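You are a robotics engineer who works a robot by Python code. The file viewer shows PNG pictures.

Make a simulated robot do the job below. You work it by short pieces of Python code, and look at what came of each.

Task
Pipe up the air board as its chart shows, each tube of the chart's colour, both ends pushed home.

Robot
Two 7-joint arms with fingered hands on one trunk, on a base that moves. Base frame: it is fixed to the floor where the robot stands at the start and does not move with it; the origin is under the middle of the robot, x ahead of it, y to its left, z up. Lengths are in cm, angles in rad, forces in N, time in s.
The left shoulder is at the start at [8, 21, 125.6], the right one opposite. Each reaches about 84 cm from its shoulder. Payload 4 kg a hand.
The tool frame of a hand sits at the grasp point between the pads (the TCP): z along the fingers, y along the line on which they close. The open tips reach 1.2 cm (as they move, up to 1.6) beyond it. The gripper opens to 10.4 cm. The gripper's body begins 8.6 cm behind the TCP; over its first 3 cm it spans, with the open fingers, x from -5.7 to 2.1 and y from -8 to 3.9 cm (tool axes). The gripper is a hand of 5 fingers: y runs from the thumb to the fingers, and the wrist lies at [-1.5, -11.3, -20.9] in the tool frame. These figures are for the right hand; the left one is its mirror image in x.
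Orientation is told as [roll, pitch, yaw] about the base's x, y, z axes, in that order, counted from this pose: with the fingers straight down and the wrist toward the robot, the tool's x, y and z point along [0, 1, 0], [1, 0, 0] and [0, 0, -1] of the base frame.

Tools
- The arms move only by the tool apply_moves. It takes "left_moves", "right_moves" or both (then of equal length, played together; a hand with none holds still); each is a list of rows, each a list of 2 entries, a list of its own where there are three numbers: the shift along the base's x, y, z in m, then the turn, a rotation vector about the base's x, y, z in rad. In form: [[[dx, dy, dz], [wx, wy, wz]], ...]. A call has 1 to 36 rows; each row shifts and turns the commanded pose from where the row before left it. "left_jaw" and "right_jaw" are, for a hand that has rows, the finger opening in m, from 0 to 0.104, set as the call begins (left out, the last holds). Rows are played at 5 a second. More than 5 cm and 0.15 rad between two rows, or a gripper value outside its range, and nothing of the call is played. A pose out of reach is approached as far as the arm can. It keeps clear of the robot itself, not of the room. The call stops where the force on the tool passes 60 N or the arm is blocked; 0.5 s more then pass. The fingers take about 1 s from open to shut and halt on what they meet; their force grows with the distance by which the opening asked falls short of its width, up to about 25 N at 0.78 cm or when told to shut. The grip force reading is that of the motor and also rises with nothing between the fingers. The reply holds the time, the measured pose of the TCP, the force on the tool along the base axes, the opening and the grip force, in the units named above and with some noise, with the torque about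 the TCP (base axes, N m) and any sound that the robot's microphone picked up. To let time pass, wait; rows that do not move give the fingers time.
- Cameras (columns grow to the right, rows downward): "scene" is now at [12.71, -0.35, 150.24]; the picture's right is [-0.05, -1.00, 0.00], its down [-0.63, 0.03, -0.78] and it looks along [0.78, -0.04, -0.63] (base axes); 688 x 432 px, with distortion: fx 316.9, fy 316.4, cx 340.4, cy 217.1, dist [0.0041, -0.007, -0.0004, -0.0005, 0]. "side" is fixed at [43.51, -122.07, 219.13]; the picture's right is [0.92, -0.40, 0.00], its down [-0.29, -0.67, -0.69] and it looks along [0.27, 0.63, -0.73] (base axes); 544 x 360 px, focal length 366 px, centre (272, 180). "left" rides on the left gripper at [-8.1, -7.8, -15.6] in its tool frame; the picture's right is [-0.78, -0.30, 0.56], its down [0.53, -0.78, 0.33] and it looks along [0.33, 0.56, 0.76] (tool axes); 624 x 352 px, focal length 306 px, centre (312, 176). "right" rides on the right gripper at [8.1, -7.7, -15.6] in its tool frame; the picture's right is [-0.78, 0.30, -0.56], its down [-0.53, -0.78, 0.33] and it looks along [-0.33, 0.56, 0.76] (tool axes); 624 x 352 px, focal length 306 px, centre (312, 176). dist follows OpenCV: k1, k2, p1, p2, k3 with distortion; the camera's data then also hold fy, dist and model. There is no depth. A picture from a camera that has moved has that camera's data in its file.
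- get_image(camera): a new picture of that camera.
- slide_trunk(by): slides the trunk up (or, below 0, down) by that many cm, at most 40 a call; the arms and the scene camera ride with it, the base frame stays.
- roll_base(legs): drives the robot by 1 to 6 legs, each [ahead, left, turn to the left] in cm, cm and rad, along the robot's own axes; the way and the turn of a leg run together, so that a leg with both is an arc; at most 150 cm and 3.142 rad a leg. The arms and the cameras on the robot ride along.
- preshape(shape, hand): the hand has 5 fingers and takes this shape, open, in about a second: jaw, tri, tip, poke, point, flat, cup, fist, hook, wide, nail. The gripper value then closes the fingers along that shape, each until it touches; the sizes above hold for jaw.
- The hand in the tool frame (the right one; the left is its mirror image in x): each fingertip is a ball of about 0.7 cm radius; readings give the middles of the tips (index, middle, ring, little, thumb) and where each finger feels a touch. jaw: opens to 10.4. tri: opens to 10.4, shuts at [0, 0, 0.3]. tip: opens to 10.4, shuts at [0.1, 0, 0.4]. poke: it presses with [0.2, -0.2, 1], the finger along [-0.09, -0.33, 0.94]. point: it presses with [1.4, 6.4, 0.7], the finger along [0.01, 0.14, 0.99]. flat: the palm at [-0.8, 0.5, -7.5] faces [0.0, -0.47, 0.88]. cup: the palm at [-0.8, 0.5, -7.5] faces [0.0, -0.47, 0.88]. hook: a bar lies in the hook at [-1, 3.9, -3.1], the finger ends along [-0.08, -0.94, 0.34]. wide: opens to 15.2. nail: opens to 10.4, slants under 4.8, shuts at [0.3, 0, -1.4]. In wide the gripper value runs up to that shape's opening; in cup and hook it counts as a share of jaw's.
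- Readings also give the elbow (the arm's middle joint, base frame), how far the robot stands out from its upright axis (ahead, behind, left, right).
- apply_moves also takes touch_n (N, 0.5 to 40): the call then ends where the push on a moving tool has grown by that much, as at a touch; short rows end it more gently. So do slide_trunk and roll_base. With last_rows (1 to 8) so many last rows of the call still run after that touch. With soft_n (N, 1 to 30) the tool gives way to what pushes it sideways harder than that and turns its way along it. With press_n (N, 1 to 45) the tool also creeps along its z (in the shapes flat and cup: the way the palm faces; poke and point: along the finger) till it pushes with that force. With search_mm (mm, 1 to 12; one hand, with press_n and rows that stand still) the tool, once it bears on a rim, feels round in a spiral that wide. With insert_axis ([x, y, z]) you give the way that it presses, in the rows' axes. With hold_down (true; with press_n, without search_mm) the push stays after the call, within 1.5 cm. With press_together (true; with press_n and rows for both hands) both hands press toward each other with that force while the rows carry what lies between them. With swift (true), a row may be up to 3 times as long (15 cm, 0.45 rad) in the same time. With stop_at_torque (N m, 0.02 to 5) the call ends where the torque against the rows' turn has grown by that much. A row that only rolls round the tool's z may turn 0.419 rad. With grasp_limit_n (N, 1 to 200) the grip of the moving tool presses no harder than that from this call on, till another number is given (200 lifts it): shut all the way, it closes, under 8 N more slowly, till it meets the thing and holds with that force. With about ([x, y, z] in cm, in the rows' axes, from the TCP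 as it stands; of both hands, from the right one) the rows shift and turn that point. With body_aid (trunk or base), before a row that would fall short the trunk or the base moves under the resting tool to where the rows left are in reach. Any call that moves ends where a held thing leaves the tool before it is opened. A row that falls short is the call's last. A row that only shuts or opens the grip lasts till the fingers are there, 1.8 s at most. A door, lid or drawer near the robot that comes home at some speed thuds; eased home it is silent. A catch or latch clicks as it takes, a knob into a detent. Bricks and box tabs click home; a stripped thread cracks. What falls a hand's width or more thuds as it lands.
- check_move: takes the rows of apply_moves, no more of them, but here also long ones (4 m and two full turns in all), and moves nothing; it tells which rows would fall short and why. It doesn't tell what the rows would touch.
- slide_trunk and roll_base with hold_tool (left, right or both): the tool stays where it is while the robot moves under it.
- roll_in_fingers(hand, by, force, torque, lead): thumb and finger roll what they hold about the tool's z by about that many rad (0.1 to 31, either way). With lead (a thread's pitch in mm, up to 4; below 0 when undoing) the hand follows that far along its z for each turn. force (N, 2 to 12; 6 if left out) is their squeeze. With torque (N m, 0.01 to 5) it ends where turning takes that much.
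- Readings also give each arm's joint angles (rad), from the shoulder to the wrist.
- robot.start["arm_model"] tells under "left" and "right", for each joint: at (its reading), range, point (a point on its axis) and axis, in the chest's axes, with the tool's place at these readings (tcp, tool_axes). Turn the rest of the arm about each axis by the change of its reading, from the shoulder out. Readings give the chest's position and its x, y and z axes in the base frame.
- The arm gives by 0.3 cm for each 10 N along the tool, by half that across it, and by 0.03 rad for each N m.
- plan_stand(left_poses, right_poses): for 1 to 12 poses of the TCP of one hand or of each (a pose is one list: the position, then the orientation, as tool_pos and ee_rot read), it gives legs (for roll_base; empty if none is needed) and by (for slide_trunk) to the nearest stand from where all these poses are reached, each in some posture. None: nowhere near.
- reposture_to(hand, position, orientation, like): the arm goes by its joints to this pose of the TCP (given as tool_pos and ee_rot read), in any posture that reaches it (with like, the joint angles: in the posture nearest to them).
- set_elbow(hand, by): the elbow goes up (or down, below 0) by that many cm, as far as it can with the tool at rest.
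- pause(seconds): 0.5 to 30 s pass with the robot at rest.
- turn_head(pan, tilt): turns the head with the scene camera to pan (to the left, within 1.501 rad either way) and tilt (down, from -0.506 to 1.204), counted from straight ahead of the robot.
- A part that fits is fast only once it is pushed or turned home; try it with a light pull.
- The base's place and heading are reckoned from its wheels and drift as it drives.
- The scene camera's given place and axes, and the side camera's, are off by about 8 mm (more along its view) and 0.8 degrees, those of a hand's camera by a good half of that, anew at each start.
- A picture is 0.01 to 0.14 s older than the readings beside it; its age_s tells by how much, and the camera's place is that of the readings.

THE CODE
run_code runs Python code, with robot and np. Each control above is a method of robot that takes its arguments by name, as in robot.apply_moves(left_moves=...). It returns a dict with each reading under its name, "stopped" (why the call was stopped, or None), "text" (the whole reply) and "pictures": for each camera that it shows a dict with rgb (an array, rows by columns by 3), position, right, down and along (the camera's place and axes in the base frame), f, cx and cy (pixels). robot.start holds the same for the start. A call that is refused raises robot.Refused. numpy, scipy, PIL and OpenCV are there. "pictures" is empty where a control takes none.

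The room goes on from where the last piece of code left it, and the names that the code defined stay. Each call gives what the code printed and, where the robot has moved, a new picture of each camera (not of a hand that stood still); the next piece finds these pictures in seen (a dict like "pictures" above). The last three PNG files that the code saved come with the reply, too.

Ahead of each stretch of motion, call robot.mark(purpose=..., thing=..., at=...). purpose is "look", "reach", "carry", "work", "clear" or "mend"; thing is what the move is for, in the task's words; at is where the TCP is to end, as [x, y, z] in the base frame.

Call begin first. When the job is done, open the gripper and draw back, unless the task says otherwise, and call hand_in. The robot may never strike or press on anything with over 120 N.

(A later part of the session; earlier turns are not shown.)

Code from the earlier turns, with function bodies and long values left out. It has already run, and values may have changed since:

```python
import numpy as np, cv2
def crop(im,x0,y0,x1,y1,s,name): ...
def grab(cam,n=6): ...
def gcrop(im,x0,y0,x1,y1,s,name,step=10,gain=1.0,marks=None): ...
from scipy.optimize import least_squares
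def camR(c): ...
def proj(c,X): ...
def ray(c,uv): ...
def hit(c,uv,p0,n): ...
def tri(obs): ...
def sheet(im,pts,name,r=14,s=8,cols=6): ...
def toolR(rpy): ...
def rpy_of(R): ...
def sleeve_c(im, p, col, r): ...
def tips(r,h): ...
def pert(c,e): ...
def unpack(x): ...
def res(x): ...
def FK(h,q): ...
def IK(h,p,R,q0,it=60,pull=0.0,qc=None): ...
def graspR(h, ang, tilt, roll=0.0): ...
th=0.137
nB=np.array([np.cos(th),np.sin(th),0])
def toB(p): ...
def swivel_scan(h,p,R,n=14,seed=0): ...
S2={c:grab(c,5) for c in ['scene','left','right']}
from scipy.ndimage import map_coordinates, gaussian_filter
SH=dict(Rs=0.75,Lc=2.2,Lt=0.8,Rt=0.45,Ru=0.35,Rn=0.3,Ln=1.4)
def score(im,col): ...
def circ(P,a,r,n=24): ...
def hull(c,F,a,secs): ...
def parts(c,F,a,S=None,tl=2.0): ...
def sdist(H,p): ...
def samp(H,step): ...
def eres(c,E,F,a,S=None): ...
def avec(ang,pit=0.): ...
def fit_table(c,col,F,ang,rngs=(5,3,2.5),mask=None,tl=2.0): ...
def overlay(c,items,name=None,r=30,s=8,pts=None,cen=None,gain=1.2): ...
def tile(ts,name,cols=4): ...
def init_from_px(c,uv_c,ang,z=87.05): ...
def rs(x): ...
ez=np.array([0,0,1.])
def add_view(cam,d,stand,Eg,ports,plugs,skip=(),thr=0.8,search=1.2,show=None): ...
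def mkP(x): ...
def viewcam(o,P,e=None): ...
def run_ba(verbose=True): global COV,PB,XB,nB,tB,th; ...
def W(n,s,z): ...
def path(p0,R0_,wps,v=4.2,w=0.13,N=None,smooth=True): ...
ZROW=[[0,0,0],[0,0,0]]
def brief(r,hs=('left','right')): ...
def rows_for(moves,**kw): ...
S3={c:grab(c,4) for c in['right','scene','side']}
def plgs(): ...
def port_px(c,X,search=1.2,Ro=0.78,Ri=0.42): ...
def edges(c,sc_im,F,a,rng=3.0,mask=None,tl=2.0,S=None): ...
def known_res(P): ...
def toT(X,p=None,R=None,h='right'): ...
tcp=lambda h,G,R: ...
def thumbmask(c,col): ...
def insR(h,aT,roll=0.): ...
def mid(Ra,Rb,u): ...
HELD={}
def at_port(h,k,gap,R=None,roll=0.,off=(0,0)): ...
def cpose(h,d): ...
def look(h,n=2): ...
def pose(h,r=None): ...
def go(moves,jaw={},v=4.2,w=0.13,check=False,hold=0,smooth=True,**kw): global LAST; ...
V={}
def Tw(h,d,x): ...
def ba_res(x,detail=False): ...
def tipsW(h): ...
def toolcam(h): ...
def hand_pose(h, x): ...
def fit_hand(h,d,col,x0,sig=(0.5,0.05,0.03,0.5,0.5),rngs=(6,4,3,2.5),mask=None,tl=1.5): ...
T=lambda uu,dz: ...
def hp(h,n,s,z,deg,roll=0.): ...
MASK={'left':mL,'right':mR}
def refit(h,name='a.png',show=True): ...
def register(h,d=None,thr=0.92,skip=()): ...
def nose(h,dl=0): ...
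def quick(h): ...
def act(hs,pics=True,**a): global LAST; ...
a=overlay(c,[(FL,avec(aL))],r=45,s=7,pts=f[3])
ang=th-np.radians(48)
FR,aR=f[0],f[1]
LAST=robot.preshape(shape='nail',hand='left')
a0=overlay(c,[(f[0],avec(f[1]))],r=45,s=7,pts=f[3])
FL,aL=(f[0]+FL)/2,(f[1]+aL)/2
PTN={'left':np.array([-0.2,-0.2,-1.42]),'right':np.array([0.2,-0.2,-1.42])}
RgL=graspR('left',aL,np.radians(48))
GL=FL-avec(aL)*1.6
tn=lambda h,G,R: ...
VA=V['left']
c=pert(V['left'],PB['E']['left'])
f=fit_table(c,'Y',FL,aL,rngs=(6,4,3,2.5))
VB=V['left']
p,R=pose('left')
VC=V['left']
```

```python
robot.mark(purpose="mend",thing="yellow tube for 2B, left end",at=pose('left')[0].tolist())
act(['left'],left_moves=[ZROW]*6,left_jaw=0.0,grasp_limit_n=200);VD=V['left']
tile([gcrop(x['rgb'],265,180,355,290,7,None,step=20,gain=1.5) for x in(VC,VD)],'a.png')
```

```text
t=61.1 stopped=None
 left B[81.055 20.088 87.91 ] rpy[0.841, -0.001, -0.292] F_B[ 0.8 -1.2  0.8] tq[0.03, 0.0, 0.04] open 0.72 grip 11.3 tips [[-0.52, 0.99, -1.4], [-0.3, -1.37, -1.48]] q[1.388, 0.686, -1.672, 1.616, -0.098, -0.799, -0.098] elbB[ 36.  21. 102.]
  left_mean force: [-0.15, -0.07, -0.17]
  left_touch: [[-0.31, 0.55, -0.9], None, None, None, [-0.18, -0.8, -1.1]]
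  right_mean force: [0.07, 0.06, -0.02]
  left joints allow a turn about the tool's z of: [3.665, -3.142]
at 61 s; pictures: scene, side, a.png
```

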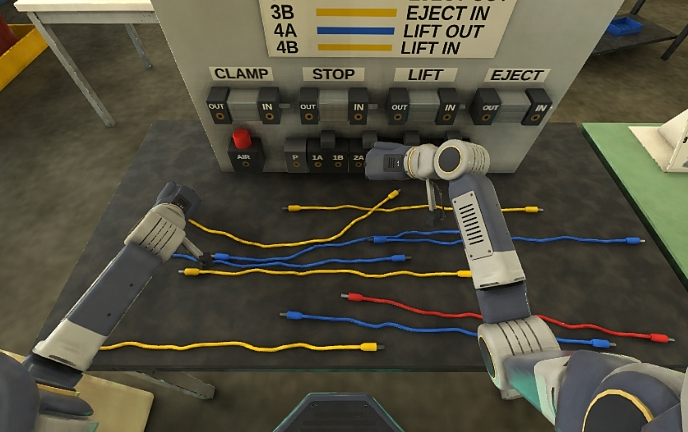

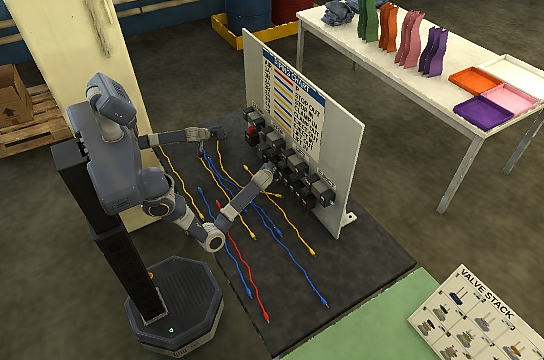

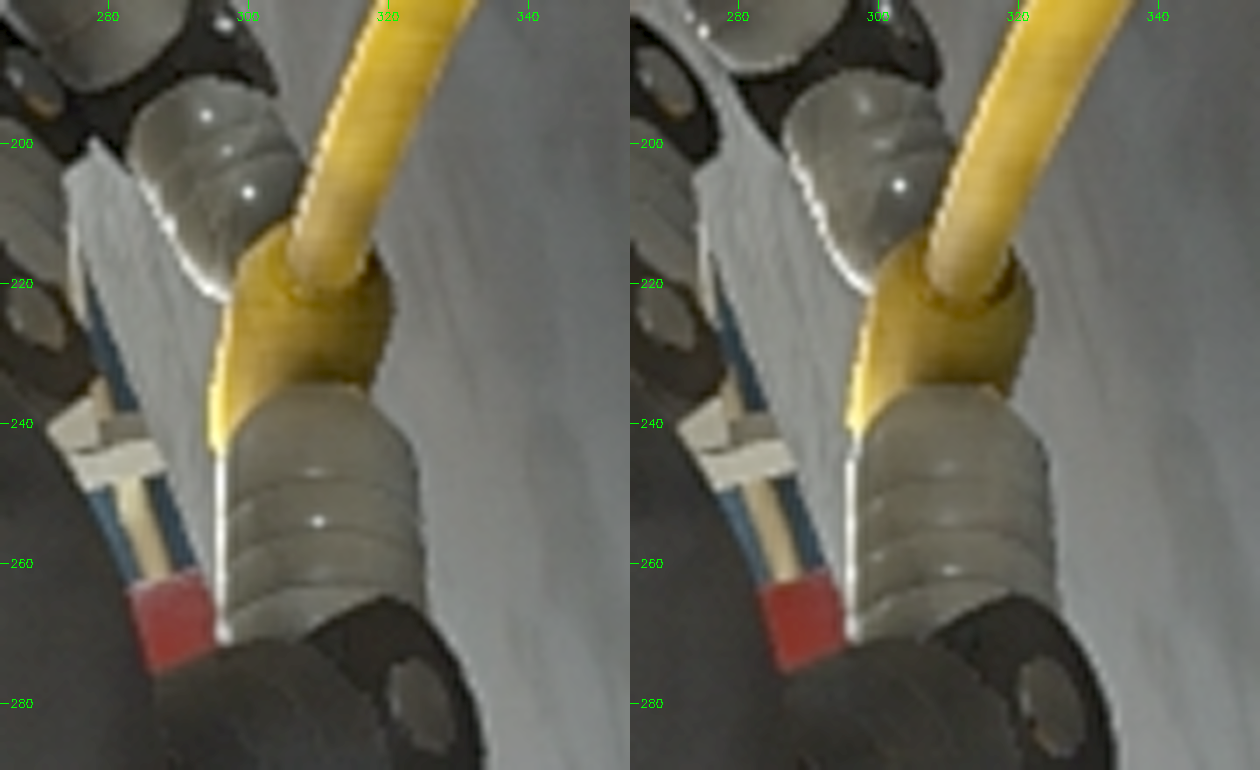

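```python
SHAPE={'left':'nail','right':'tip'}
G0S={'tip':(0.06,0.37),'nail':(0.25,-1.42)};Y0={('left','tip'):-0.05,('right','tip'):-0.1,('left','nail'):-0.17,('right','nail'):-0.2}
def hand_pose(h,x):
    sx=1 if h=='left' else -1;gx,gz=G0S[SHAPE[h]]
    t=x[0];a=np.array([sx*np.cos(t)*np.cos(x[1]),np.sin(x[1]),np.sin(t)*np.cos(x[1])]);dn=np.array([-sx*np.sin(t),0,np.cos(t)])
    G=np.array([-sx*gx,x[2],gz])+dn*x[3]
    return G+a*x[4],a
mLn=np.zeros((352,624),np.uint8);cv2.fillPoly(mLn,[np.array([(295,245),(297,240),(302,234),(310,232),(319,234),(326,243),(330,300),(290,300)])],1)
fit_hand.__defaults__=((0.5,0.05,0.03,0.5,0.5),(6,4,3,2.5),None,0.5)
ts=[]
for d in(VB,VC,VD):
    x,sd_,im=fit_hand('left',d,'Y',[0.84,0,-0.17,0.25,1.6],mask=mLn);print(np.degrees(x[:2]),x[2:],'sd',np.degrees(sd_[:2]),sd_[2:]);ts.append(im)
tile(ts,'a.png');HELD['left']=dict(x=x[:5].copy(),col='Y')
cr=pert(V['right'],PB['E']['right'])
gcrop(V['right']['rgb'],245,295,305,352,14,'b.png',gain=1.5)
c=pert(S3['right'],PB['E']['right'])
print('board foot',[toB(hit(c,u,[0,0,86.05],ez)) for u in[(262,10),(285,100),(304,170)]])
c=pert(S2['scene'],PB['E']['scene']);P0=PB['ports']['2B']
print('cyl block',[toB(hit(c,u,P0,nB)) for u in[(349,101.5),(367,101.5),(350,124),(366,124)]],'valve top',toB(hit(c,(380,151),P0,nB)))
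```

```text
[48.499  0.319] [-0.169  0.147  1.525 -0.222] sd [1.309 2.163] [0.03  0.025 0.106 0.211]
[46.457  0.114] [-0.167  0.206  1.557 -0.378] sd [1.363 2.258] [0.031 0.022 0.097 0.252]
[46.77  0.74] [-0.168  0.301  1.625 -0.322] sd [1.633 3.051] [0.03  0.022 0.096 0.229]
board foot [array([ 95.988, -23.076,  86.05 ]), array([ 95.716, -31.128,  86.05 ]), array([ 95.631, -41.372,  86.05 ])]
cyl block [array([ 90.804, -20.685, 111.089]), array([ 90.804, -24.175, 111.105]), array([ 90.804, -21.03 , 105.782]), array([ 90.804, -24.35 , 105.797])] valve top [ 90.804 -28.041  98.367]
at 61 s; pictures: a.png, b.png
```

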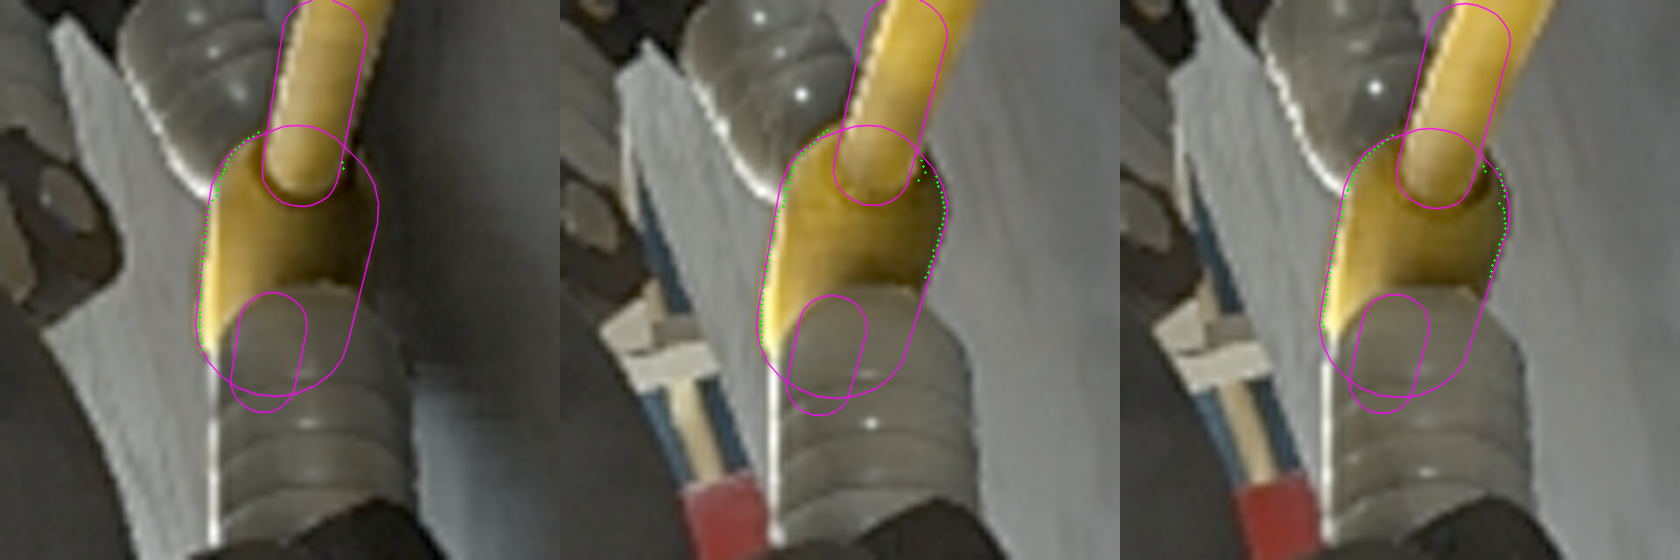

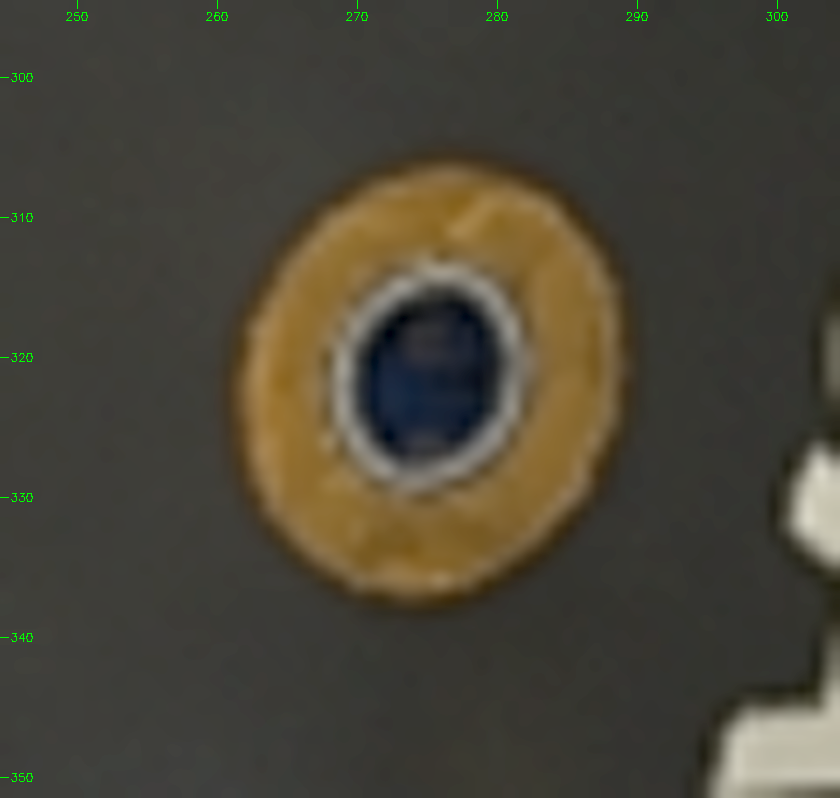

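```python
TN=np.radians(48)
def hn(h,n,s,z,deg,roll=0.,tilt=None):
    R=graspR(h,th+np.radians(deg),TN if tilt is None else np.radians(tilt),np.radians(roll));return tn(h,W(n,s,z),R),R
MASK['left']=mLn
def refit(h):
    x,sd_,im=fit_hand(h,V[h],HELD[h]['col'],np.r_[HELD[h]['x'][0],0.0,Y0[h,SHAPE[h]],HELD[h]['x'][3:5]],mask=MASK[h])
    HELD[h]['x']=x[:5].copy();F,a=hand_pose(h,x);HELD[h]['F']=F;HELD[h]['a']=a
    print(h,'in hand: tilt,yaw',np.degrees(x[:2]).round(1),'y,off,front,edge',x[2:].round(2),'sd',np.degrees(sd_[:2]).round(1));return im
wp=[hn('left',81,17,93,52),hn('left',82,13,97,35)]
robot.mark(purpose="carry",thing="yellow tube to CLAMP OUT",at=wp[-1][0].tolist())
go({'left':wp},v=1.6,w=0.08);VE=V['left'];i1=refit('left')
LAST=robot.pause(seconds=1.0);brief(LAST,['left']);quick('left');i2=refit('left')
tile([i1,i2],'a.png')
```

```text
t=63.3 stopped=None
 left B[83.192 13.508 96.08 ] rpy[0.831, 0.001, -0.819] F_B[-0.5  0.4  0.2] tq[0.01, 0.01, 0.05] open 0.72 grip 11.6 tips [[-0.52, 0.99, -1.4], [-0.3, -1.37, -1.48]] q[1.344, 1.185, -1.792, 1.751, 0.623, -0.517, -0.44] elbB[ 39.  30. 115.]
  left_touch: [[-0.28, 0.51, -0.96], None, None, None, [-0.17, -0.73, -1.11]]
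  left joints allow a turn about the tool's z of: [0.524, -1.047]
left in hand: tilt,yaw [45.4 -0.5] y,off,front,edge [-0.17  0.38  1.55 -0.26] sd [1.4 2.6]
t=64.4 stopped=None
 left B[83.183 13.519 96.07 ] rpy[0.831, 0.001, -0.819] F_B[0.1 0.3 0. ] tq[0.0, -0.04, -0.03] open 0.72 grip 11.1 tips [[-0.52, 0.99, -1.4], [-0.3, -1.37, -1.48]] q[1.344, 1.185, -1.792, 1.751, 0.623, -0.517, -0.438] elbB[ 39.  30. 115.]
  left_mean force: [-0.13, 0.08, -0.17]
  left_touch: [[-0.26, 0.47, -0.93], None, None, None, [-0.24, -0.86, -1.05]]
  right_mean force: [-0.05, 0.17, -0.14]
left in hand: tilt,yaw [45.4 -0.8] y,off,front,edge [-0.17  0.37  1.55 -0.26] sd [1.5 2.8]
at 64 s; pictures: scene, left, side, a.png
```

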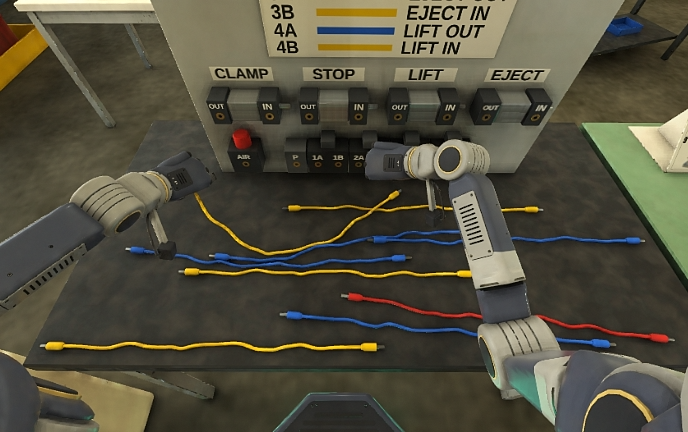

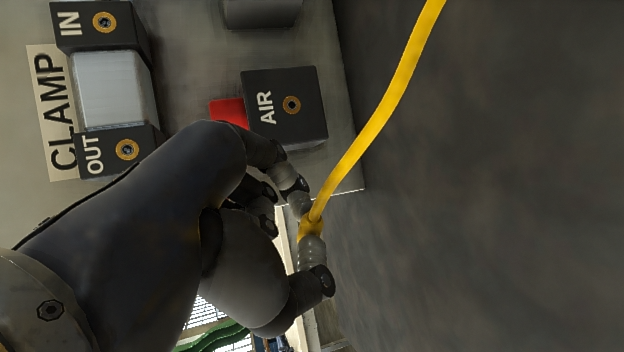

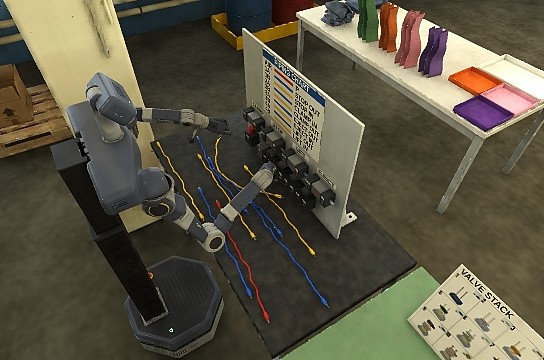

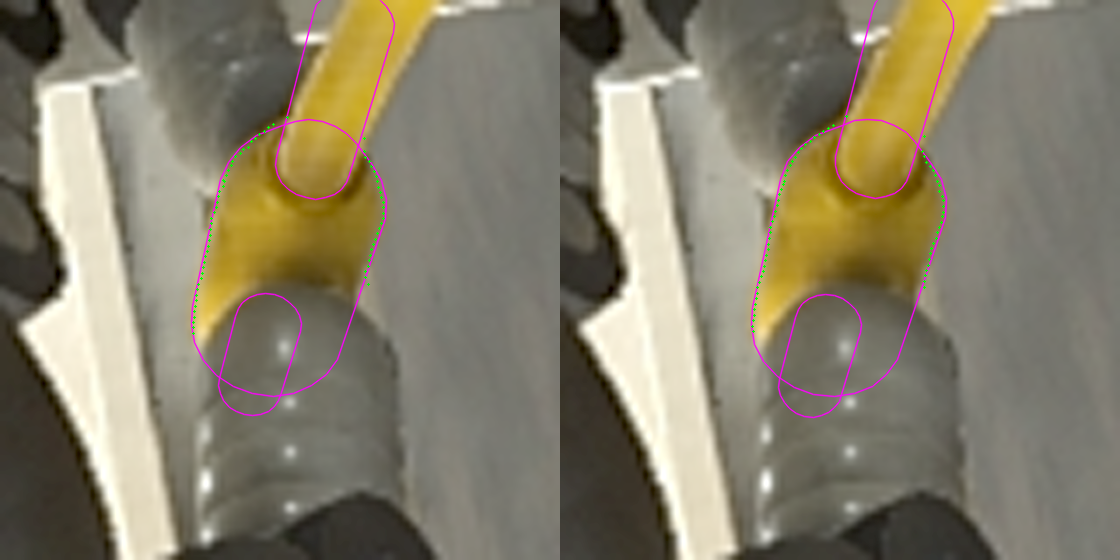

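```python
def plug_world(h,dl=0):
    p,R=pose(h);H=HELD[h];return p+dl+R@H['F'],R@H['a']
pe,Re=at_port('left','CLAMP OUT',1.2)
p,R=pose('left')
mv={'left':[(W(84,8.5,103.5),mid(R,Re,0.6)),(pe,Re)],'right':[hp('right',85,-25,96,5),hp('right',84,-20,98,20)]}
go(mv,check=True)
robot.mark(purpose="carry",thing="yellow tube to CLAMP OUT",at=pe.tolist())
go(mv,v=1.8,w=0.08);V['left']=look('left');V['right']=look('right',4);i1=refit('left')
dl,ob=register('left');dr,obr=register('right')
N_,a_=nose('left',dl);print('nose-port',toB(N_-PB['ports']['CLAMP OUT']),'axis',toB(a_))
c=pert(V['right'],PB['E']['right']);c['position']=c['position']+dr
i2=overlay(c,[plug_world('left',dl)],r=35,s=10,gain=1.4,pts=proj(c,PB['ports']['CLAMP OUT']))
tile([i1,i2],'a.png')
```

```text
6 rows: every row is in reach
t=67.6 stopped=None
 left B[ 87.634   5.15  107.31 ] rpy[0.795, 0.0, -1.441] F_B[ 0.4 -0.3 -0.1] tq[0.01, -0.02, -0.02] open 0.69 grip 11.6 tips [[-0.23, 0.9, -1.44], [-0.46, -1.42, -1.38]] q[1.093, 1.475, -1.552, 1.477, 2.03, -0.728, -1.73] elbB[ 46.  29. 123.]
 right B[ 83.346 -20.029  98.35 ] rpy[-0.785, 0.0, 2.063] F_B[-0.7  0.3 -0.4] tq[0.0, 0.0, -0.01] open 0.00 grip 14.6 tips [[0.07, 0.27, 0.4], [-0.13, -0.53, 0.19]] q[0.251, 0.607, -0.527, 1.489, 1.007, -1.304, -1.799] elbB[ 49. -45. 100.]
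  left_touch: [[-0.15, 0.44, -1.04], None, None, None, [-0.24, -0.94, -0.86]]
  left joints allow a turn about the tool's z of: [2.269, -6.283]
  right joints allow a turn about the tool's z of: [1.396, -3.491]
left in hand: tilt,yaw [39.6 -1.9] y,off,front,edge [-0.17  0.52  1.49 -0.33] sd [2.2 3.2]
register ['STOP OUT', 'AIR', '1B'] delta B [-0.169 -0.047  0.03 ] rms px 0.15
register ['1B', '2A'] delta B [-0.059  0.016  0.05 ] rms px 0.09
nose-port [-1.464 -0.121  0.365] axis [0.994 0.024 0.104]
at 68 s; pictures: scene, right, left, side, a.png
```

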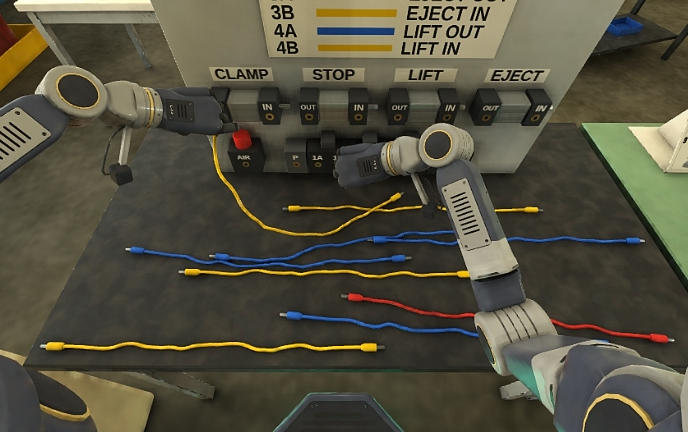

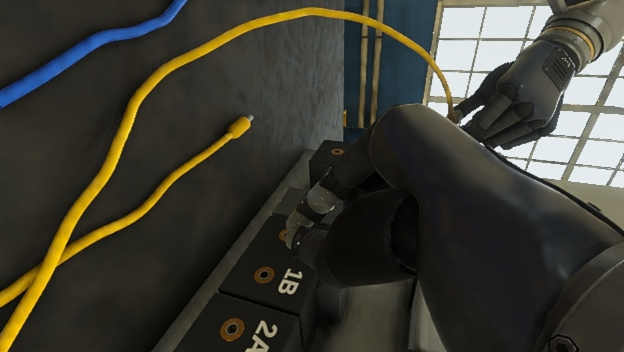

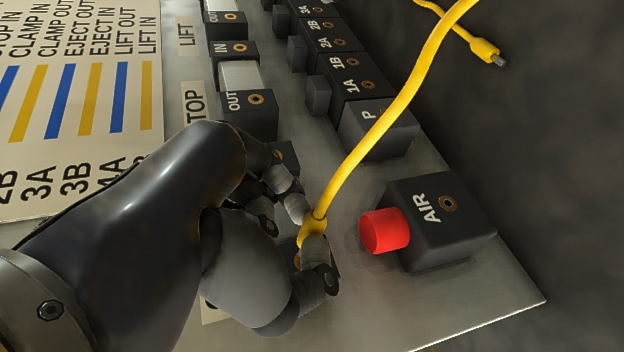

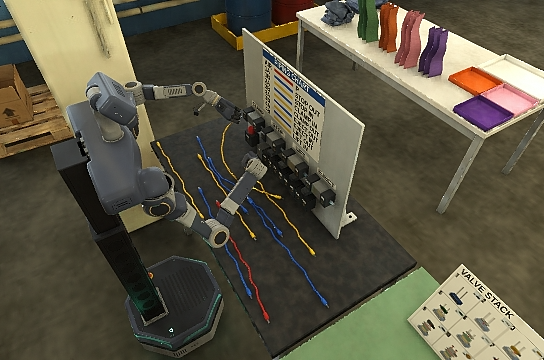

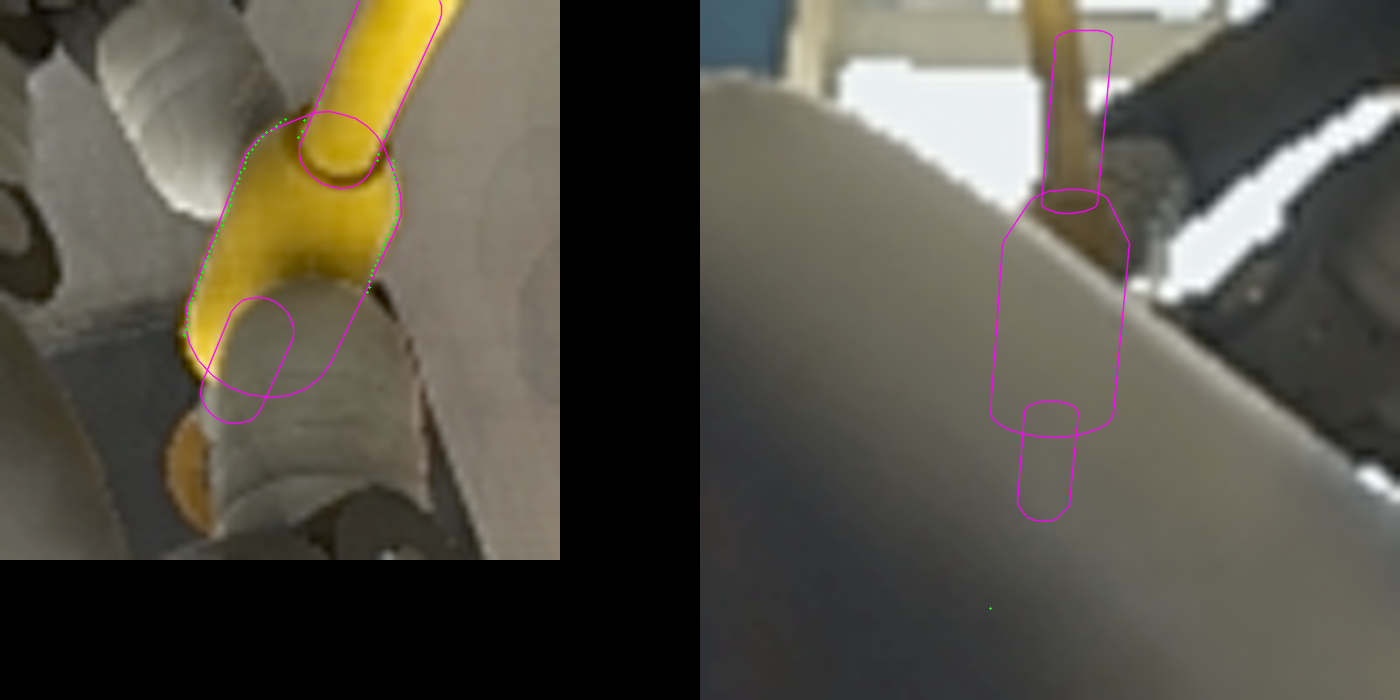

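```python
pe,Re=at_port('left','CLAMP OUT',0.6);pe=pe-dl
pr=hp('right',84.5,-25,97,4)
def camat(h,p,R):
    c=toolcam(h);return dict(c,position=p+R@c['position'],right=R@c['right'],down=R@c['down'],along=R@c['along'])
print(proj(camat('right',*pr),[PB['ports']['CLAMP OUT'],PB['ports']['CLAMP OUT']+ez*5]))
robot.mark(purpose="carry",thing="yellow tube to CLAMP OUT",at=pe.tolist())
go({'left':[(pe,Re)],'right':[pr]},v=1.8,w=0.08);V['left']=look('left');V['right']=look('right',4);i1=refit('left')
dl,ob=register('left');dr,obr=register('right')
N_,a_=nose('left',dl);print('nose-port',toB(N_-PB['ports']['CLAMP OUT']),'axis',toB(a_))
def sideview(hv,h,k,dv,dl,r=35,s=10):
    c=pert(V[hv],PB['E'][hv]);c['position']=c['position']+dv;P0=PB['ports'][k]
    return overlay(c,[plug_world(h,dl)],r=r,s=s,gain=1.6,pts=proj(c,np.vstack([circ(P0,nB,0.83),P0])),cen=proj(c,P0-nB*2+ez*1)[0])
i2=sideview('right','left','CLAMP OUT',dr,dl,r=40,s=12)
tile([i1,i2],'a.png')
```

```text
[[464.751  70.012]
 [510.132  71.461]]
t=69.2 stopped=stopped in row 5 (left hand): the held thing left the tool; the commanded pose is now the measured one
 left B[ 88.539   5.336 107.01 ] rpy[0.694, -0.002, -1.47] F_B[-0.5  0.2  0.5] tq[0.0, -0.04, 0.03] open 0.00 grip 10.3 tips [[-0.43, 0.45, -1.24], [-0.24, -0.65, -1.43]] q[1.016, 1.51, -1.541, 1.349, 2.108, -0.857, -1.747] elbB[ 49.  29. 123.]
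 right B[ 84.092 -24.788  97.42 ] rpy[-0.782, -0.004, 1.793] F_B[-0.7 -0.3 -0.1] tq[-0.02, 0.04, -0.01] open 0.00 grip 15.3 tips [[0.07, 0.27, 0.4], [-0.13, -0.53, 0.19]] q[0.311, 0.492, -0.503, 1.606, 0.815, -1.223, -1.635] elbB[ 46. -44.  98.]
  left joints allow a turn about the tool's z of: [2.269, -0.873]
  right joints allow a turn about the tool's z of: [1.047, -3.665]
  heard: thud
  stopped in row 5 (left hand): the held thing left the tool; the commanded pose is now the measured one
left in hand: tilt,yaw [47.7 -0.8] y,off,front,edge [-0.17  0.09  2.2  -0.2 ] sd [3.6 3.9]
register ['STOP OUT', 'AIR', 'P'] delta B [-0.044  0.023 -0.047] rms px 0.05
register ['CLAMP IN', 'P', '1A', '2B'] delta B [-0.065 -0.02   0.041] rms px 0.1
nose-port [-0.002 -0.019 -0.055] axis [ 0.99  -0.023 -0.137]
at 69 s; pictures: scene, right, left, side, a.png
```

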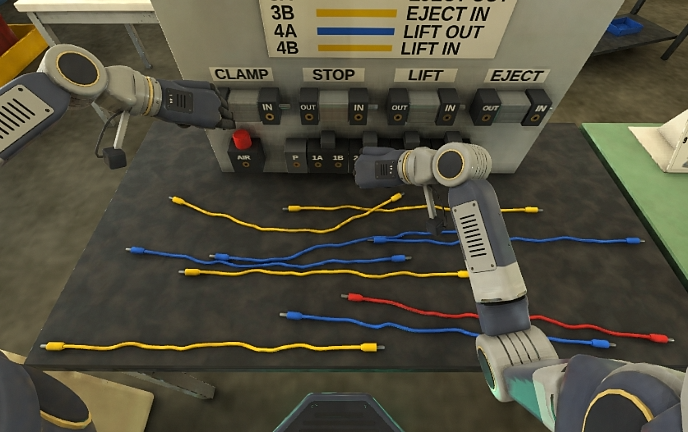

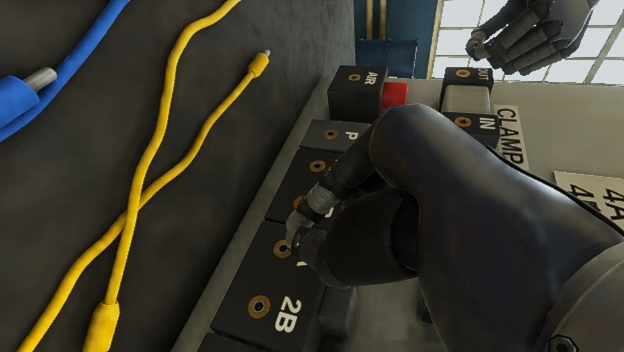

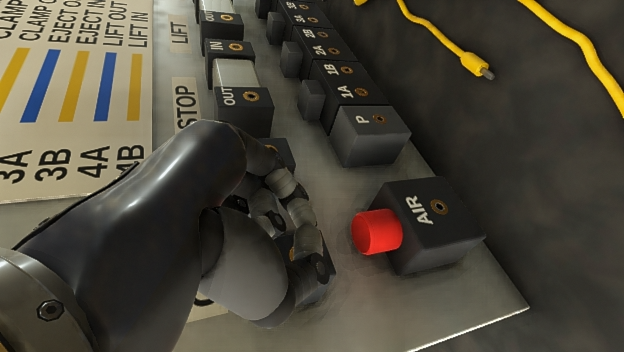

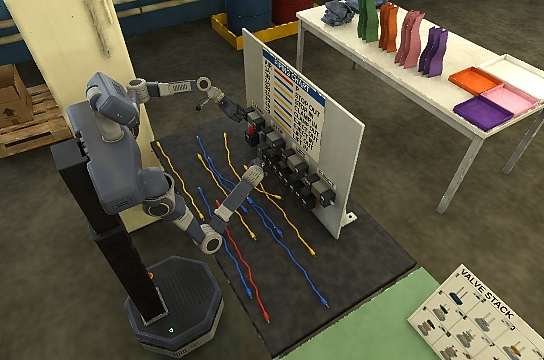

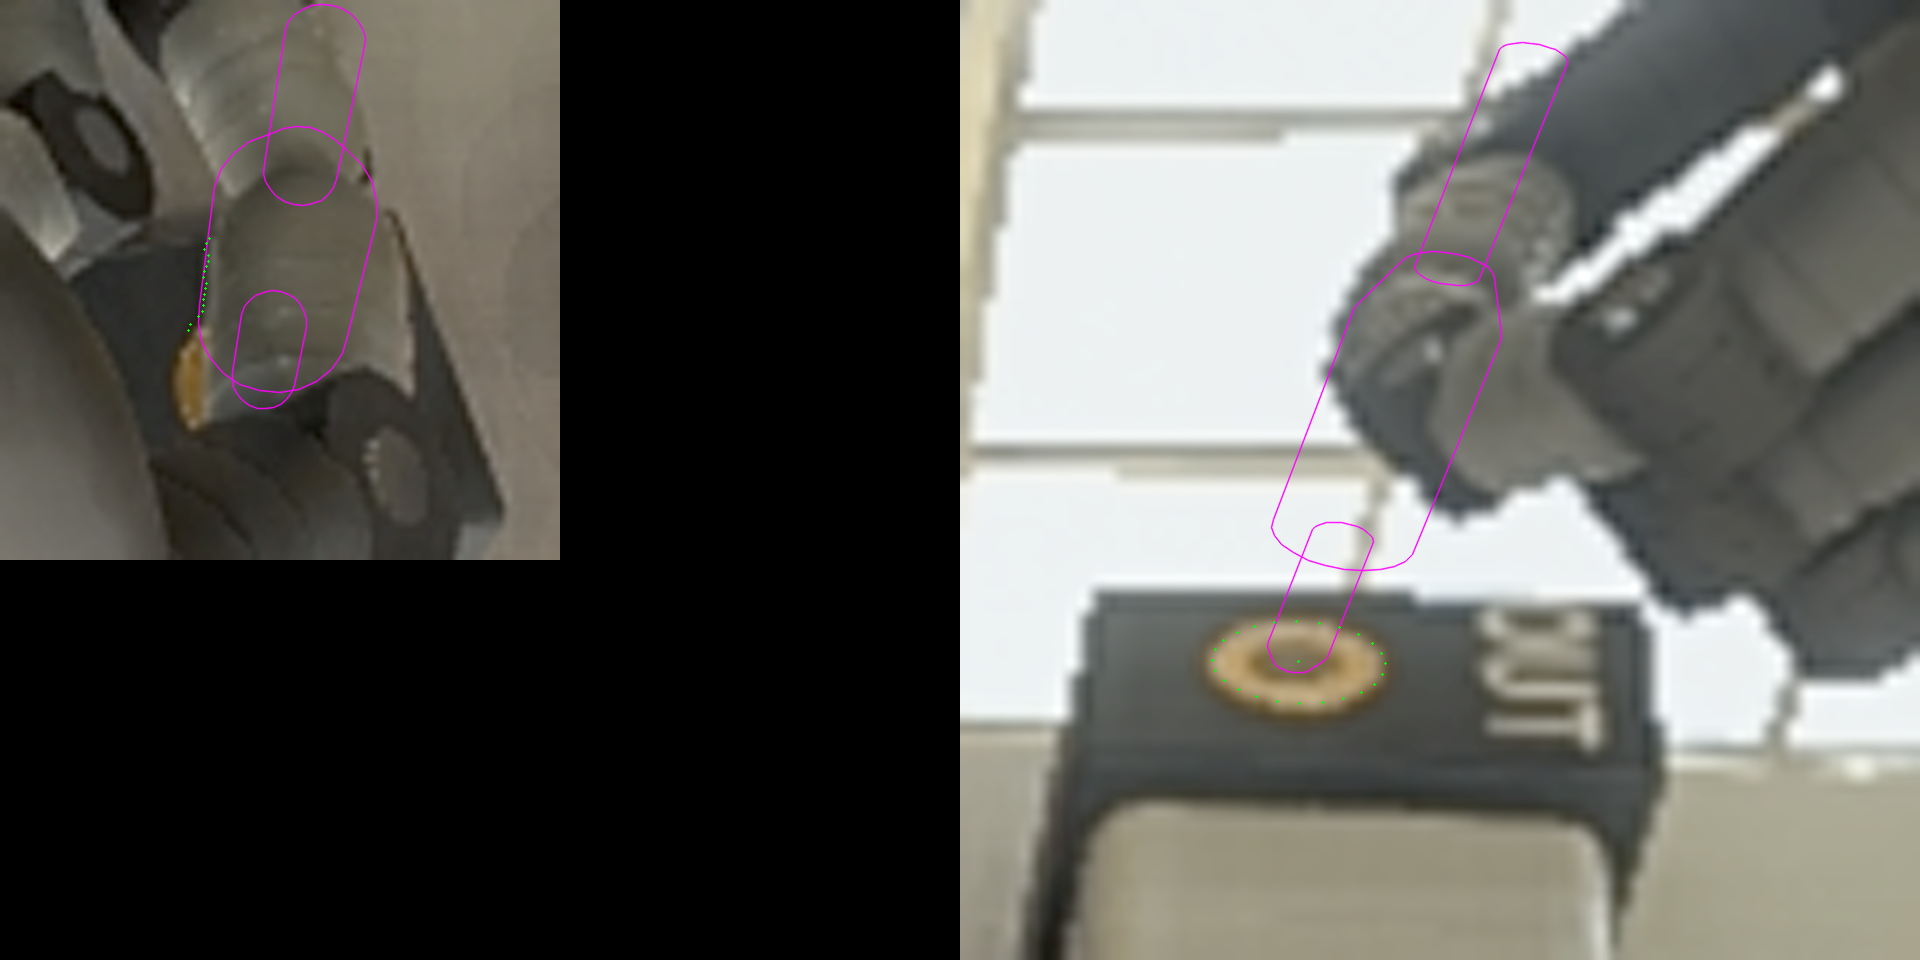

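```python
HELD.clear()
V['right']=look('right',6);V['left']=look('left',3);SIDEV=dict(V)
c=pert(V['right'],PB['E']['right']);c['position']=c['position']+dr;p,R=pose('left');p=p+dl
Tp=p+np.array(LAST['left_fingertips'])@R.T
a=gcrop(V['right']['rgb'],445,0,605,100,10,'a.png',gain=1.9,marks=proj(c,Tp))
print(LAST['left_fingertips'],proj(c,Tp))
for uv in[(478,56),(496,65),(508,70)]:
    for y in(1.0,2.5,3.2):
        q=toT(hit(c,uv,p+R[:,1]*y,R[:,1]),p,R);print(uv,q,'along48 %.2f up %.2f'%((q[0]+.25)*.669+(q[2]+1.42)*.743,(q[0]+.25)*.743-(q[2]+1.42)*.669))
gcrop(V['left']['rgb'],230,130,350,300,6,'b.png',gain=1.6,marks=proj(toolcam('left'),LAST['left_fingertips']));
```

```text
[[-0.43, 0.45, -1.24], [0.89, -0.38, -4.78], [2.54, -0.69, -5.6], [3.53, -0.92, -6.26], [-0.24, -0.65, -1.43]] [[472.033  46.687]
 [509.771  32.435]
 [524.479  38.013]
 [534.861  40.197]
 [474.224  42.926]]
(478, 56) [ 0.724  1.    -1.315] along48 0.73 up 0.65
(478, 56) [ 0.065  2.5   -1.591] along48 0.08 up 0.35
(478, 56) [-0.243  3.2   -1.721] along48 -0.22 up 0.21
(496, 65) [ 2.886  1.    -2.281] along48 1.46 up 2.91
(496, 65) [ 2.143  2.5   -2.52 ] along48 0.78 up 2.51
(496, 65) [ 1.796  3.2   -2.632] along48 0.47 up 2.33
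(508, 70) [ 4.217  1.    -2.979] along48 1.83 up 4.36
(508, 70) [ 3.422  2.5   -3.191] along48 1.14 up 3.91
(508, 70) [ 3.051  3.2   -3.29 ] along48 0.82 up 3.70
at 69 s; pictures: a.png, b.png
```

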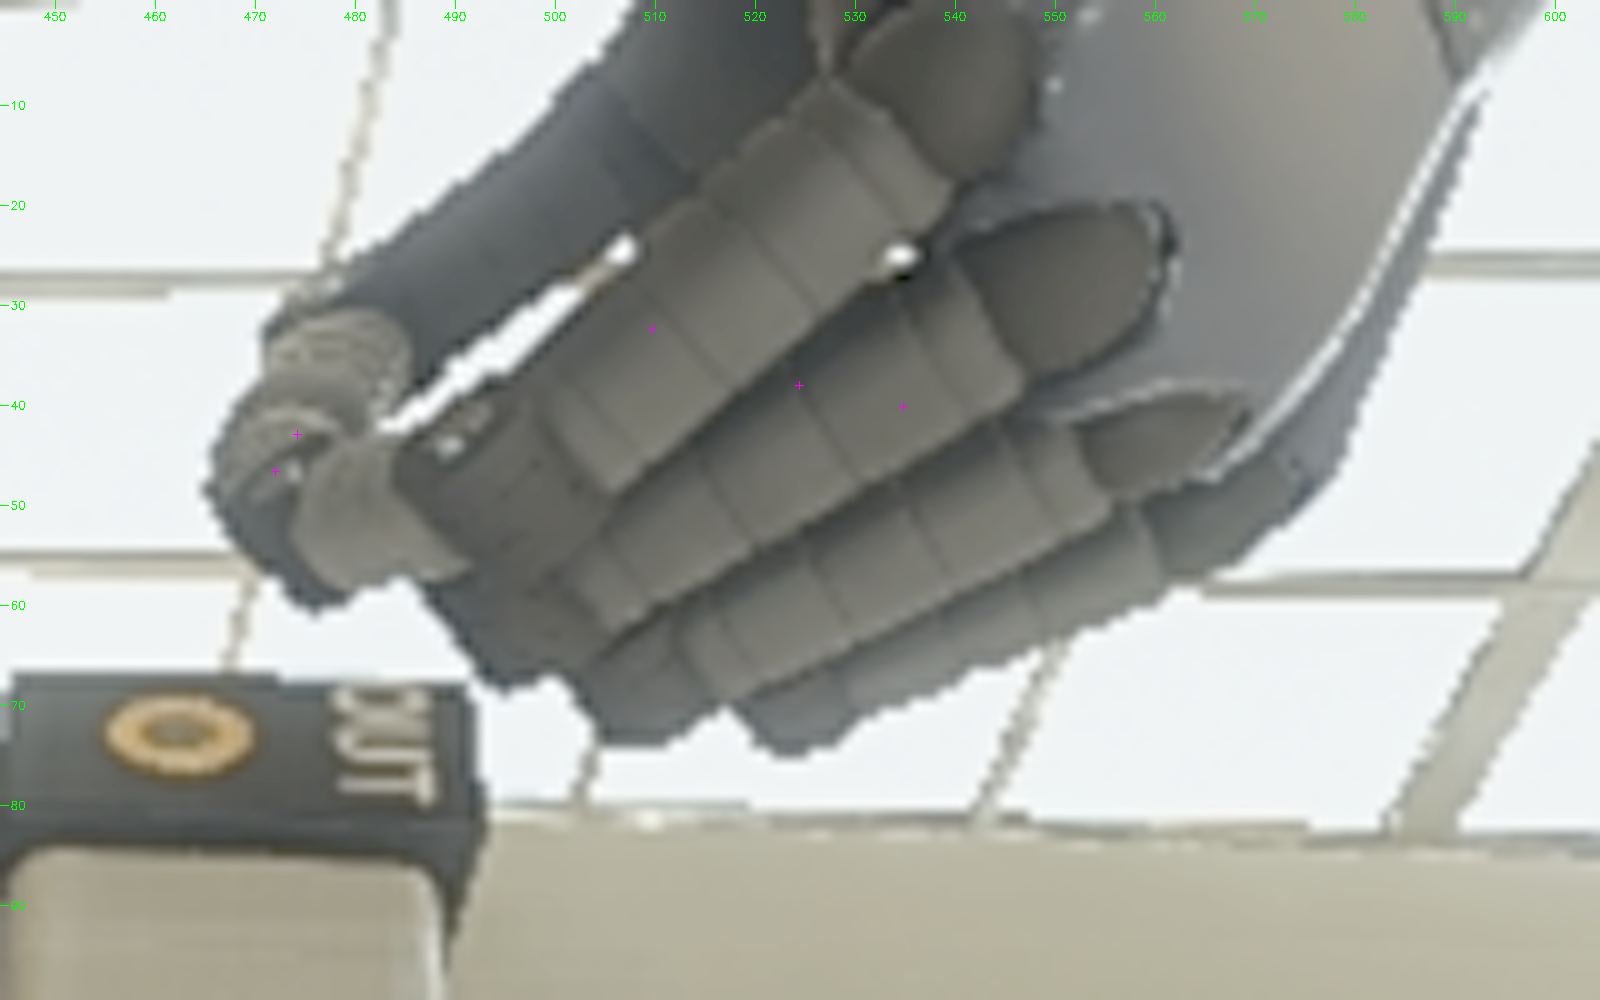

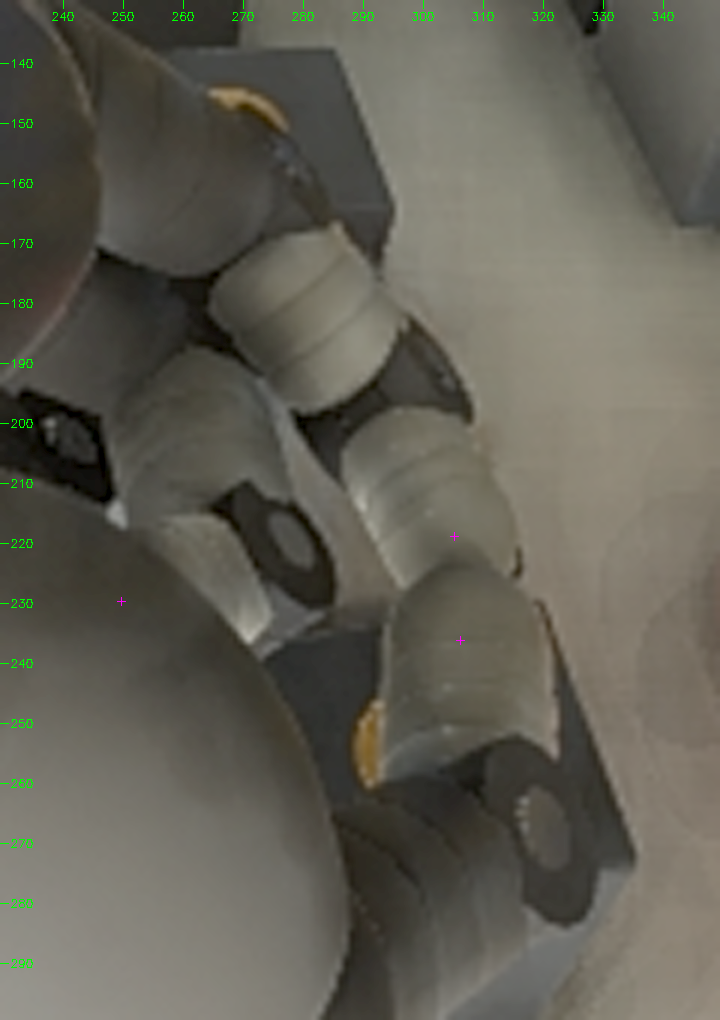

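```python
tc=toolcam('left')
def au(q,t=48):
    t=np.radians(t);return 'along %.2f up %.2f'%((q[0]+.25)*np.cos(t)+(q[2]+1.42)*np.sin(t),(q[0]+.25)*np.sin(t)-(q[2]+1.42)*np.cos(t))
for x in(0.1,0.3,0.5):
    q=hit(tc,(278,219.5),[x,0,0],[1,0,0]);print('middle DIP disc',q,'centre',au(q+[0.72,0,0]))
for x in(1.8,2.0):
    q=hit(tc,(241,201),[x,0,0],[1,0,0]);print('ring disc',q,au(q+[0.7,0,0]))
for x in(-0.9,-1.1):
    print('thumb IP',hit(tc,(320,270),[x,0,0],[1,0,0]),'index DIP',hit(tc,(303,190),[x,0,0],[1,0,0]))
for uv,x in[((495,68.5),1.7),((508,74),3.3),((523,75),4.8)]:
    q=toT(hit(c,uv,p+R[:,0]*x,R[:,0]),p,R);print(uv,q,au(q))
S9=grab('scene',5);cs=pert(S9,PB['E']['scene'])
gcrop(S9['rgb'],110,170,440,290,5,'a.png',step=20,gain=1.3);
```

```text
middle DIP disc [ 0.1    0.178 -3.26 ] centre along -0.65 up 2.03
middle DIP disc [ 0.3    0.373 -2.96 ] centre along -0.29 up 1.97
middle DIP disc [ 0.5    0.568 -2.659] centre along 0.06 up 1.92
ring disc [ 1.8    2.245 -3.932] along -0.03 up 3.72
ring disc [ 2.     2.448 -3.696] along 0.28 up 3.72
thumb IP [-0.9   -3.099 -2.341] index DIP [-0.9    2.318 -1.196]
thumb IP [-1.1   -3.231 -2.708] index DIP [-1.1    2.038 -1.594]
(495, 68.5) [ 1.7    4.016 -2.514] along 0.49 up 2.18
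(508, 74) [ 3.3    3.553 -3.145] along 1.09 up 3.79
(523, 75) [ 4.8    2.632 -4.104] along 1.38 up 5.55
at 69 s; pictures: a.png
```

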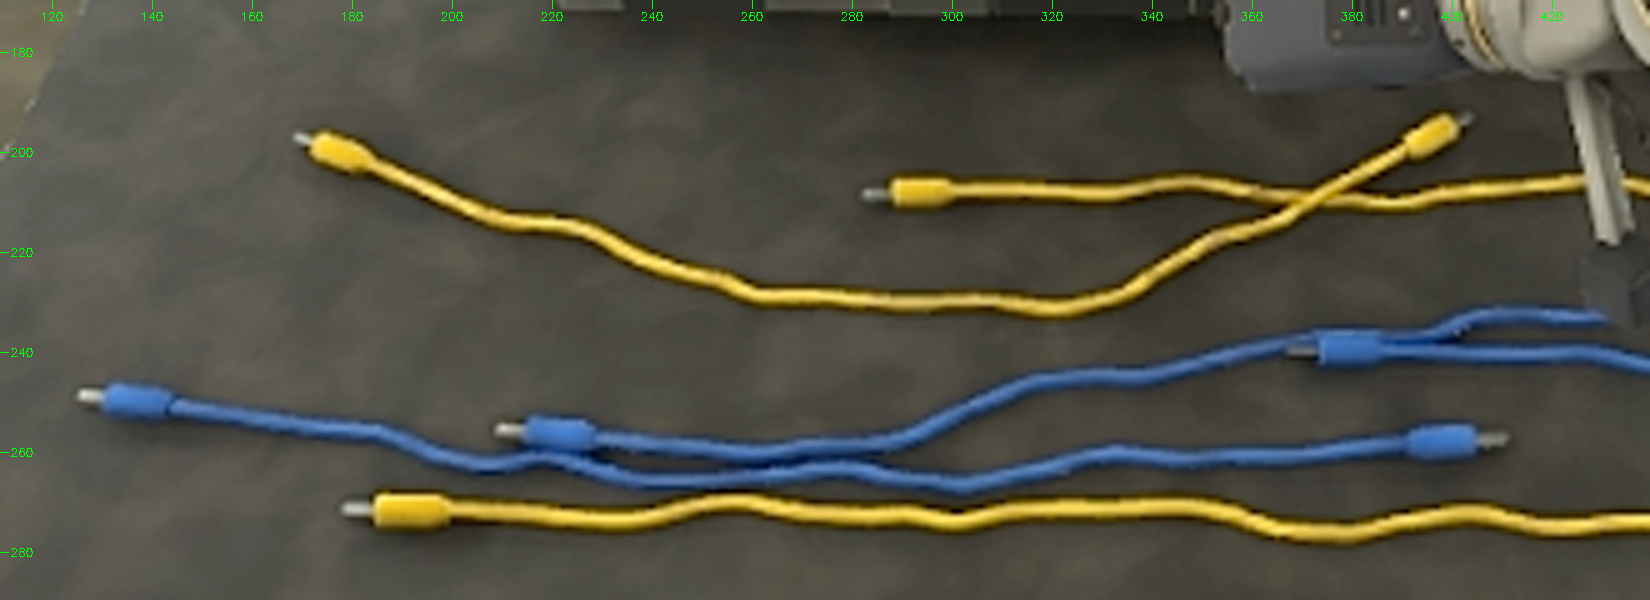

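```python
ZT=lambda:PB['zt']-0.69
def trace(c,col,P0,d,half=2.0,wid=0.9,n=11):
    s=score(c['rgb'],col);out=[]
    for u in np.linspace(-half,half,n):
        X=P0+d*u;q=proj(c,[X,X+d*0.3]);t=q[1]-q[0];t/=np.linalg.norm(t);nn=np.array([-t[1],t[0]])
        sc_=c['f']/((X-c['position'])@c['along']);r=np.arange(-wid*sc_-2,wid*sc_+2,0.25);Q=q[0]+r[:,None]*nn
        if Q.min()<0 or Q[:,0].max()>s.shape[1]-1 or Q[:,1].max()>s.shape[0]-1:continue
        v=map_coordinates(s,Q[:,::-1].T,order=1)
        if v.max()<45:continue
        m=v>0.4*v.max();lab=np.cumsum(np.r_[0,np.diff(m.astype(int))!=0]);best=None
        for l in np.unique(lab[m]):
            i=np.where(lab==l)[0];cen=(r[i[0]]+r[i[-1]])/2;w_=(r[i[-1]]-r[i[0]])/sc_
            if i[0]>0 and i[-1]<len(r)-1 and 0.35<w_<1.0 and(best is None or abs(cen)<abs(best)):best=cen
        if best is not None:out.append(q[0]+best*nn)
    return np.array(out).reshape(-1,2)
def fit_rail(cs_,col,P0,ang,half=2.0,zsig=0.15,wid=0.9):
    P0=np.r_[P0[:2],ZT()+0.33];x=np.zeros(4);u=avec(ang+np.pi/2)
    L=lambda x:(P0+u*x[0]+ez*x[2],avec(ang+x[1],x[3]))
    for it in range(3):
        T_=[trace(c,col,*L(x),half,wid) for c in cs_]
        def rr(x):
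            P,d=L(x);o=[[x[2]/zsig,x[3]/0.03,x[0]/3,x[1]/0.5]]
            for c,t in zip(cs_,T_):
                q=proj(c,[P-d*half,P+d*half]);e=q[1]-q[0];e/=np.linalg.norm(e);sc_=c['f']/((P-c['position'])@c['along'])
                o.append((t-q[0])@np.array([-e[1],e[0]])/(0.25+0.06*sc_)/np.sqrt(max(1,len(t))/3))
            return np.concatenate(o)
        so=least_squares(rr,x,loss='soft_l1');x=so.x
    P,d=L(x);print('rail',toB(P),'heading %.1f'%np.degrees(ang+x[1]-th),'pts',[len(t) for t in T_],'rms %.2f'%np.sqrt(np.mean(so.fun**2)))
    return P,ang+x[1],T_
def scene_plug(d,col,uv,deg):
    c=pert(d,PB['E']['scene']);ang=th+np.radians(deg);f=fit_table(c,col,init_from_px(c,uv,ang,PB['zt']),ang,rngs=(3,2.5,2.5),tl=1.5)
    print('scene plug',toB(f[0]),'heading %.1f rms %.2f'%(np.degrees(f[1]-th),f[2]));return f[0],f[1]
FL,aL=scene_plug(S9,'Y',(177.3,200),68)
FR,aR=scene_plug(S9,'Y',(396,196.5),-62)
rail=fit_rail([cs],'B',W(71.0,20.3,0),th+np.radians(84))
RgL=graspR('left',aL,TN);GL=FL-avec(aL)*1.6
p,R=pose('left');wp=[(W(84.5,9.5,104),mid(R,RgL,0.2)),(tn('left',GL+ez*3.2,RgL),RgL)]
go({'left':wp},check=True)
robot.mark(purpose="mend",thing="yellow tube for 2B, left end",at=wp[-1][0].tolist())
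go({'left':wp},jaw={'left':2.4});V['left']=look('left')
c=pert(V['left'],PB['E']['left']);f=fit_table(c,'Y',FL,aL,rngs=(8,5,3,2.5));print('L',toB(f[0]),np.degrees(f[1]-th),f[2],f[4])
overlay(c,[(f[0],avec(f[1]))],'a.png',r=45,s=7,pts=f[3]);
```

```text
scene plug [86.042 21.863 86.738] heading 67.1 rms 0.28
scene plug [ 87.545 -33.783  86.738] heading -56.5 rms 0.28
rail [70.929 20.307 86.378] heading 81.2 pts [11] rms 0.05
11 rows: every row is in reach
t=72.1 stopped=None
 left B[85.902 21.529 88.93 ] rpy[0.838, -0.001, -0.258] F_B[-0.1  0.1 -0.1] tq[0.0, 0.0, 0.0] open 2.41 grip 0.1 tips [[-0.14, 1.88, -1.33], [-0.33, -1.97, -1.36]] q[1.159, 0.871, -1.618, 1.449, -0.012, -0.812, 0.075] elbB[ 42.  24. 106.]
  left joints allow a turn about the tool's z of: [2.967, -2.793]
L [86.163 22.136 86.738] 66.97686504011303 0.4562696025291905 -0.35028806968180637
at 72 s; pictures: scene, left, side, a.png
```

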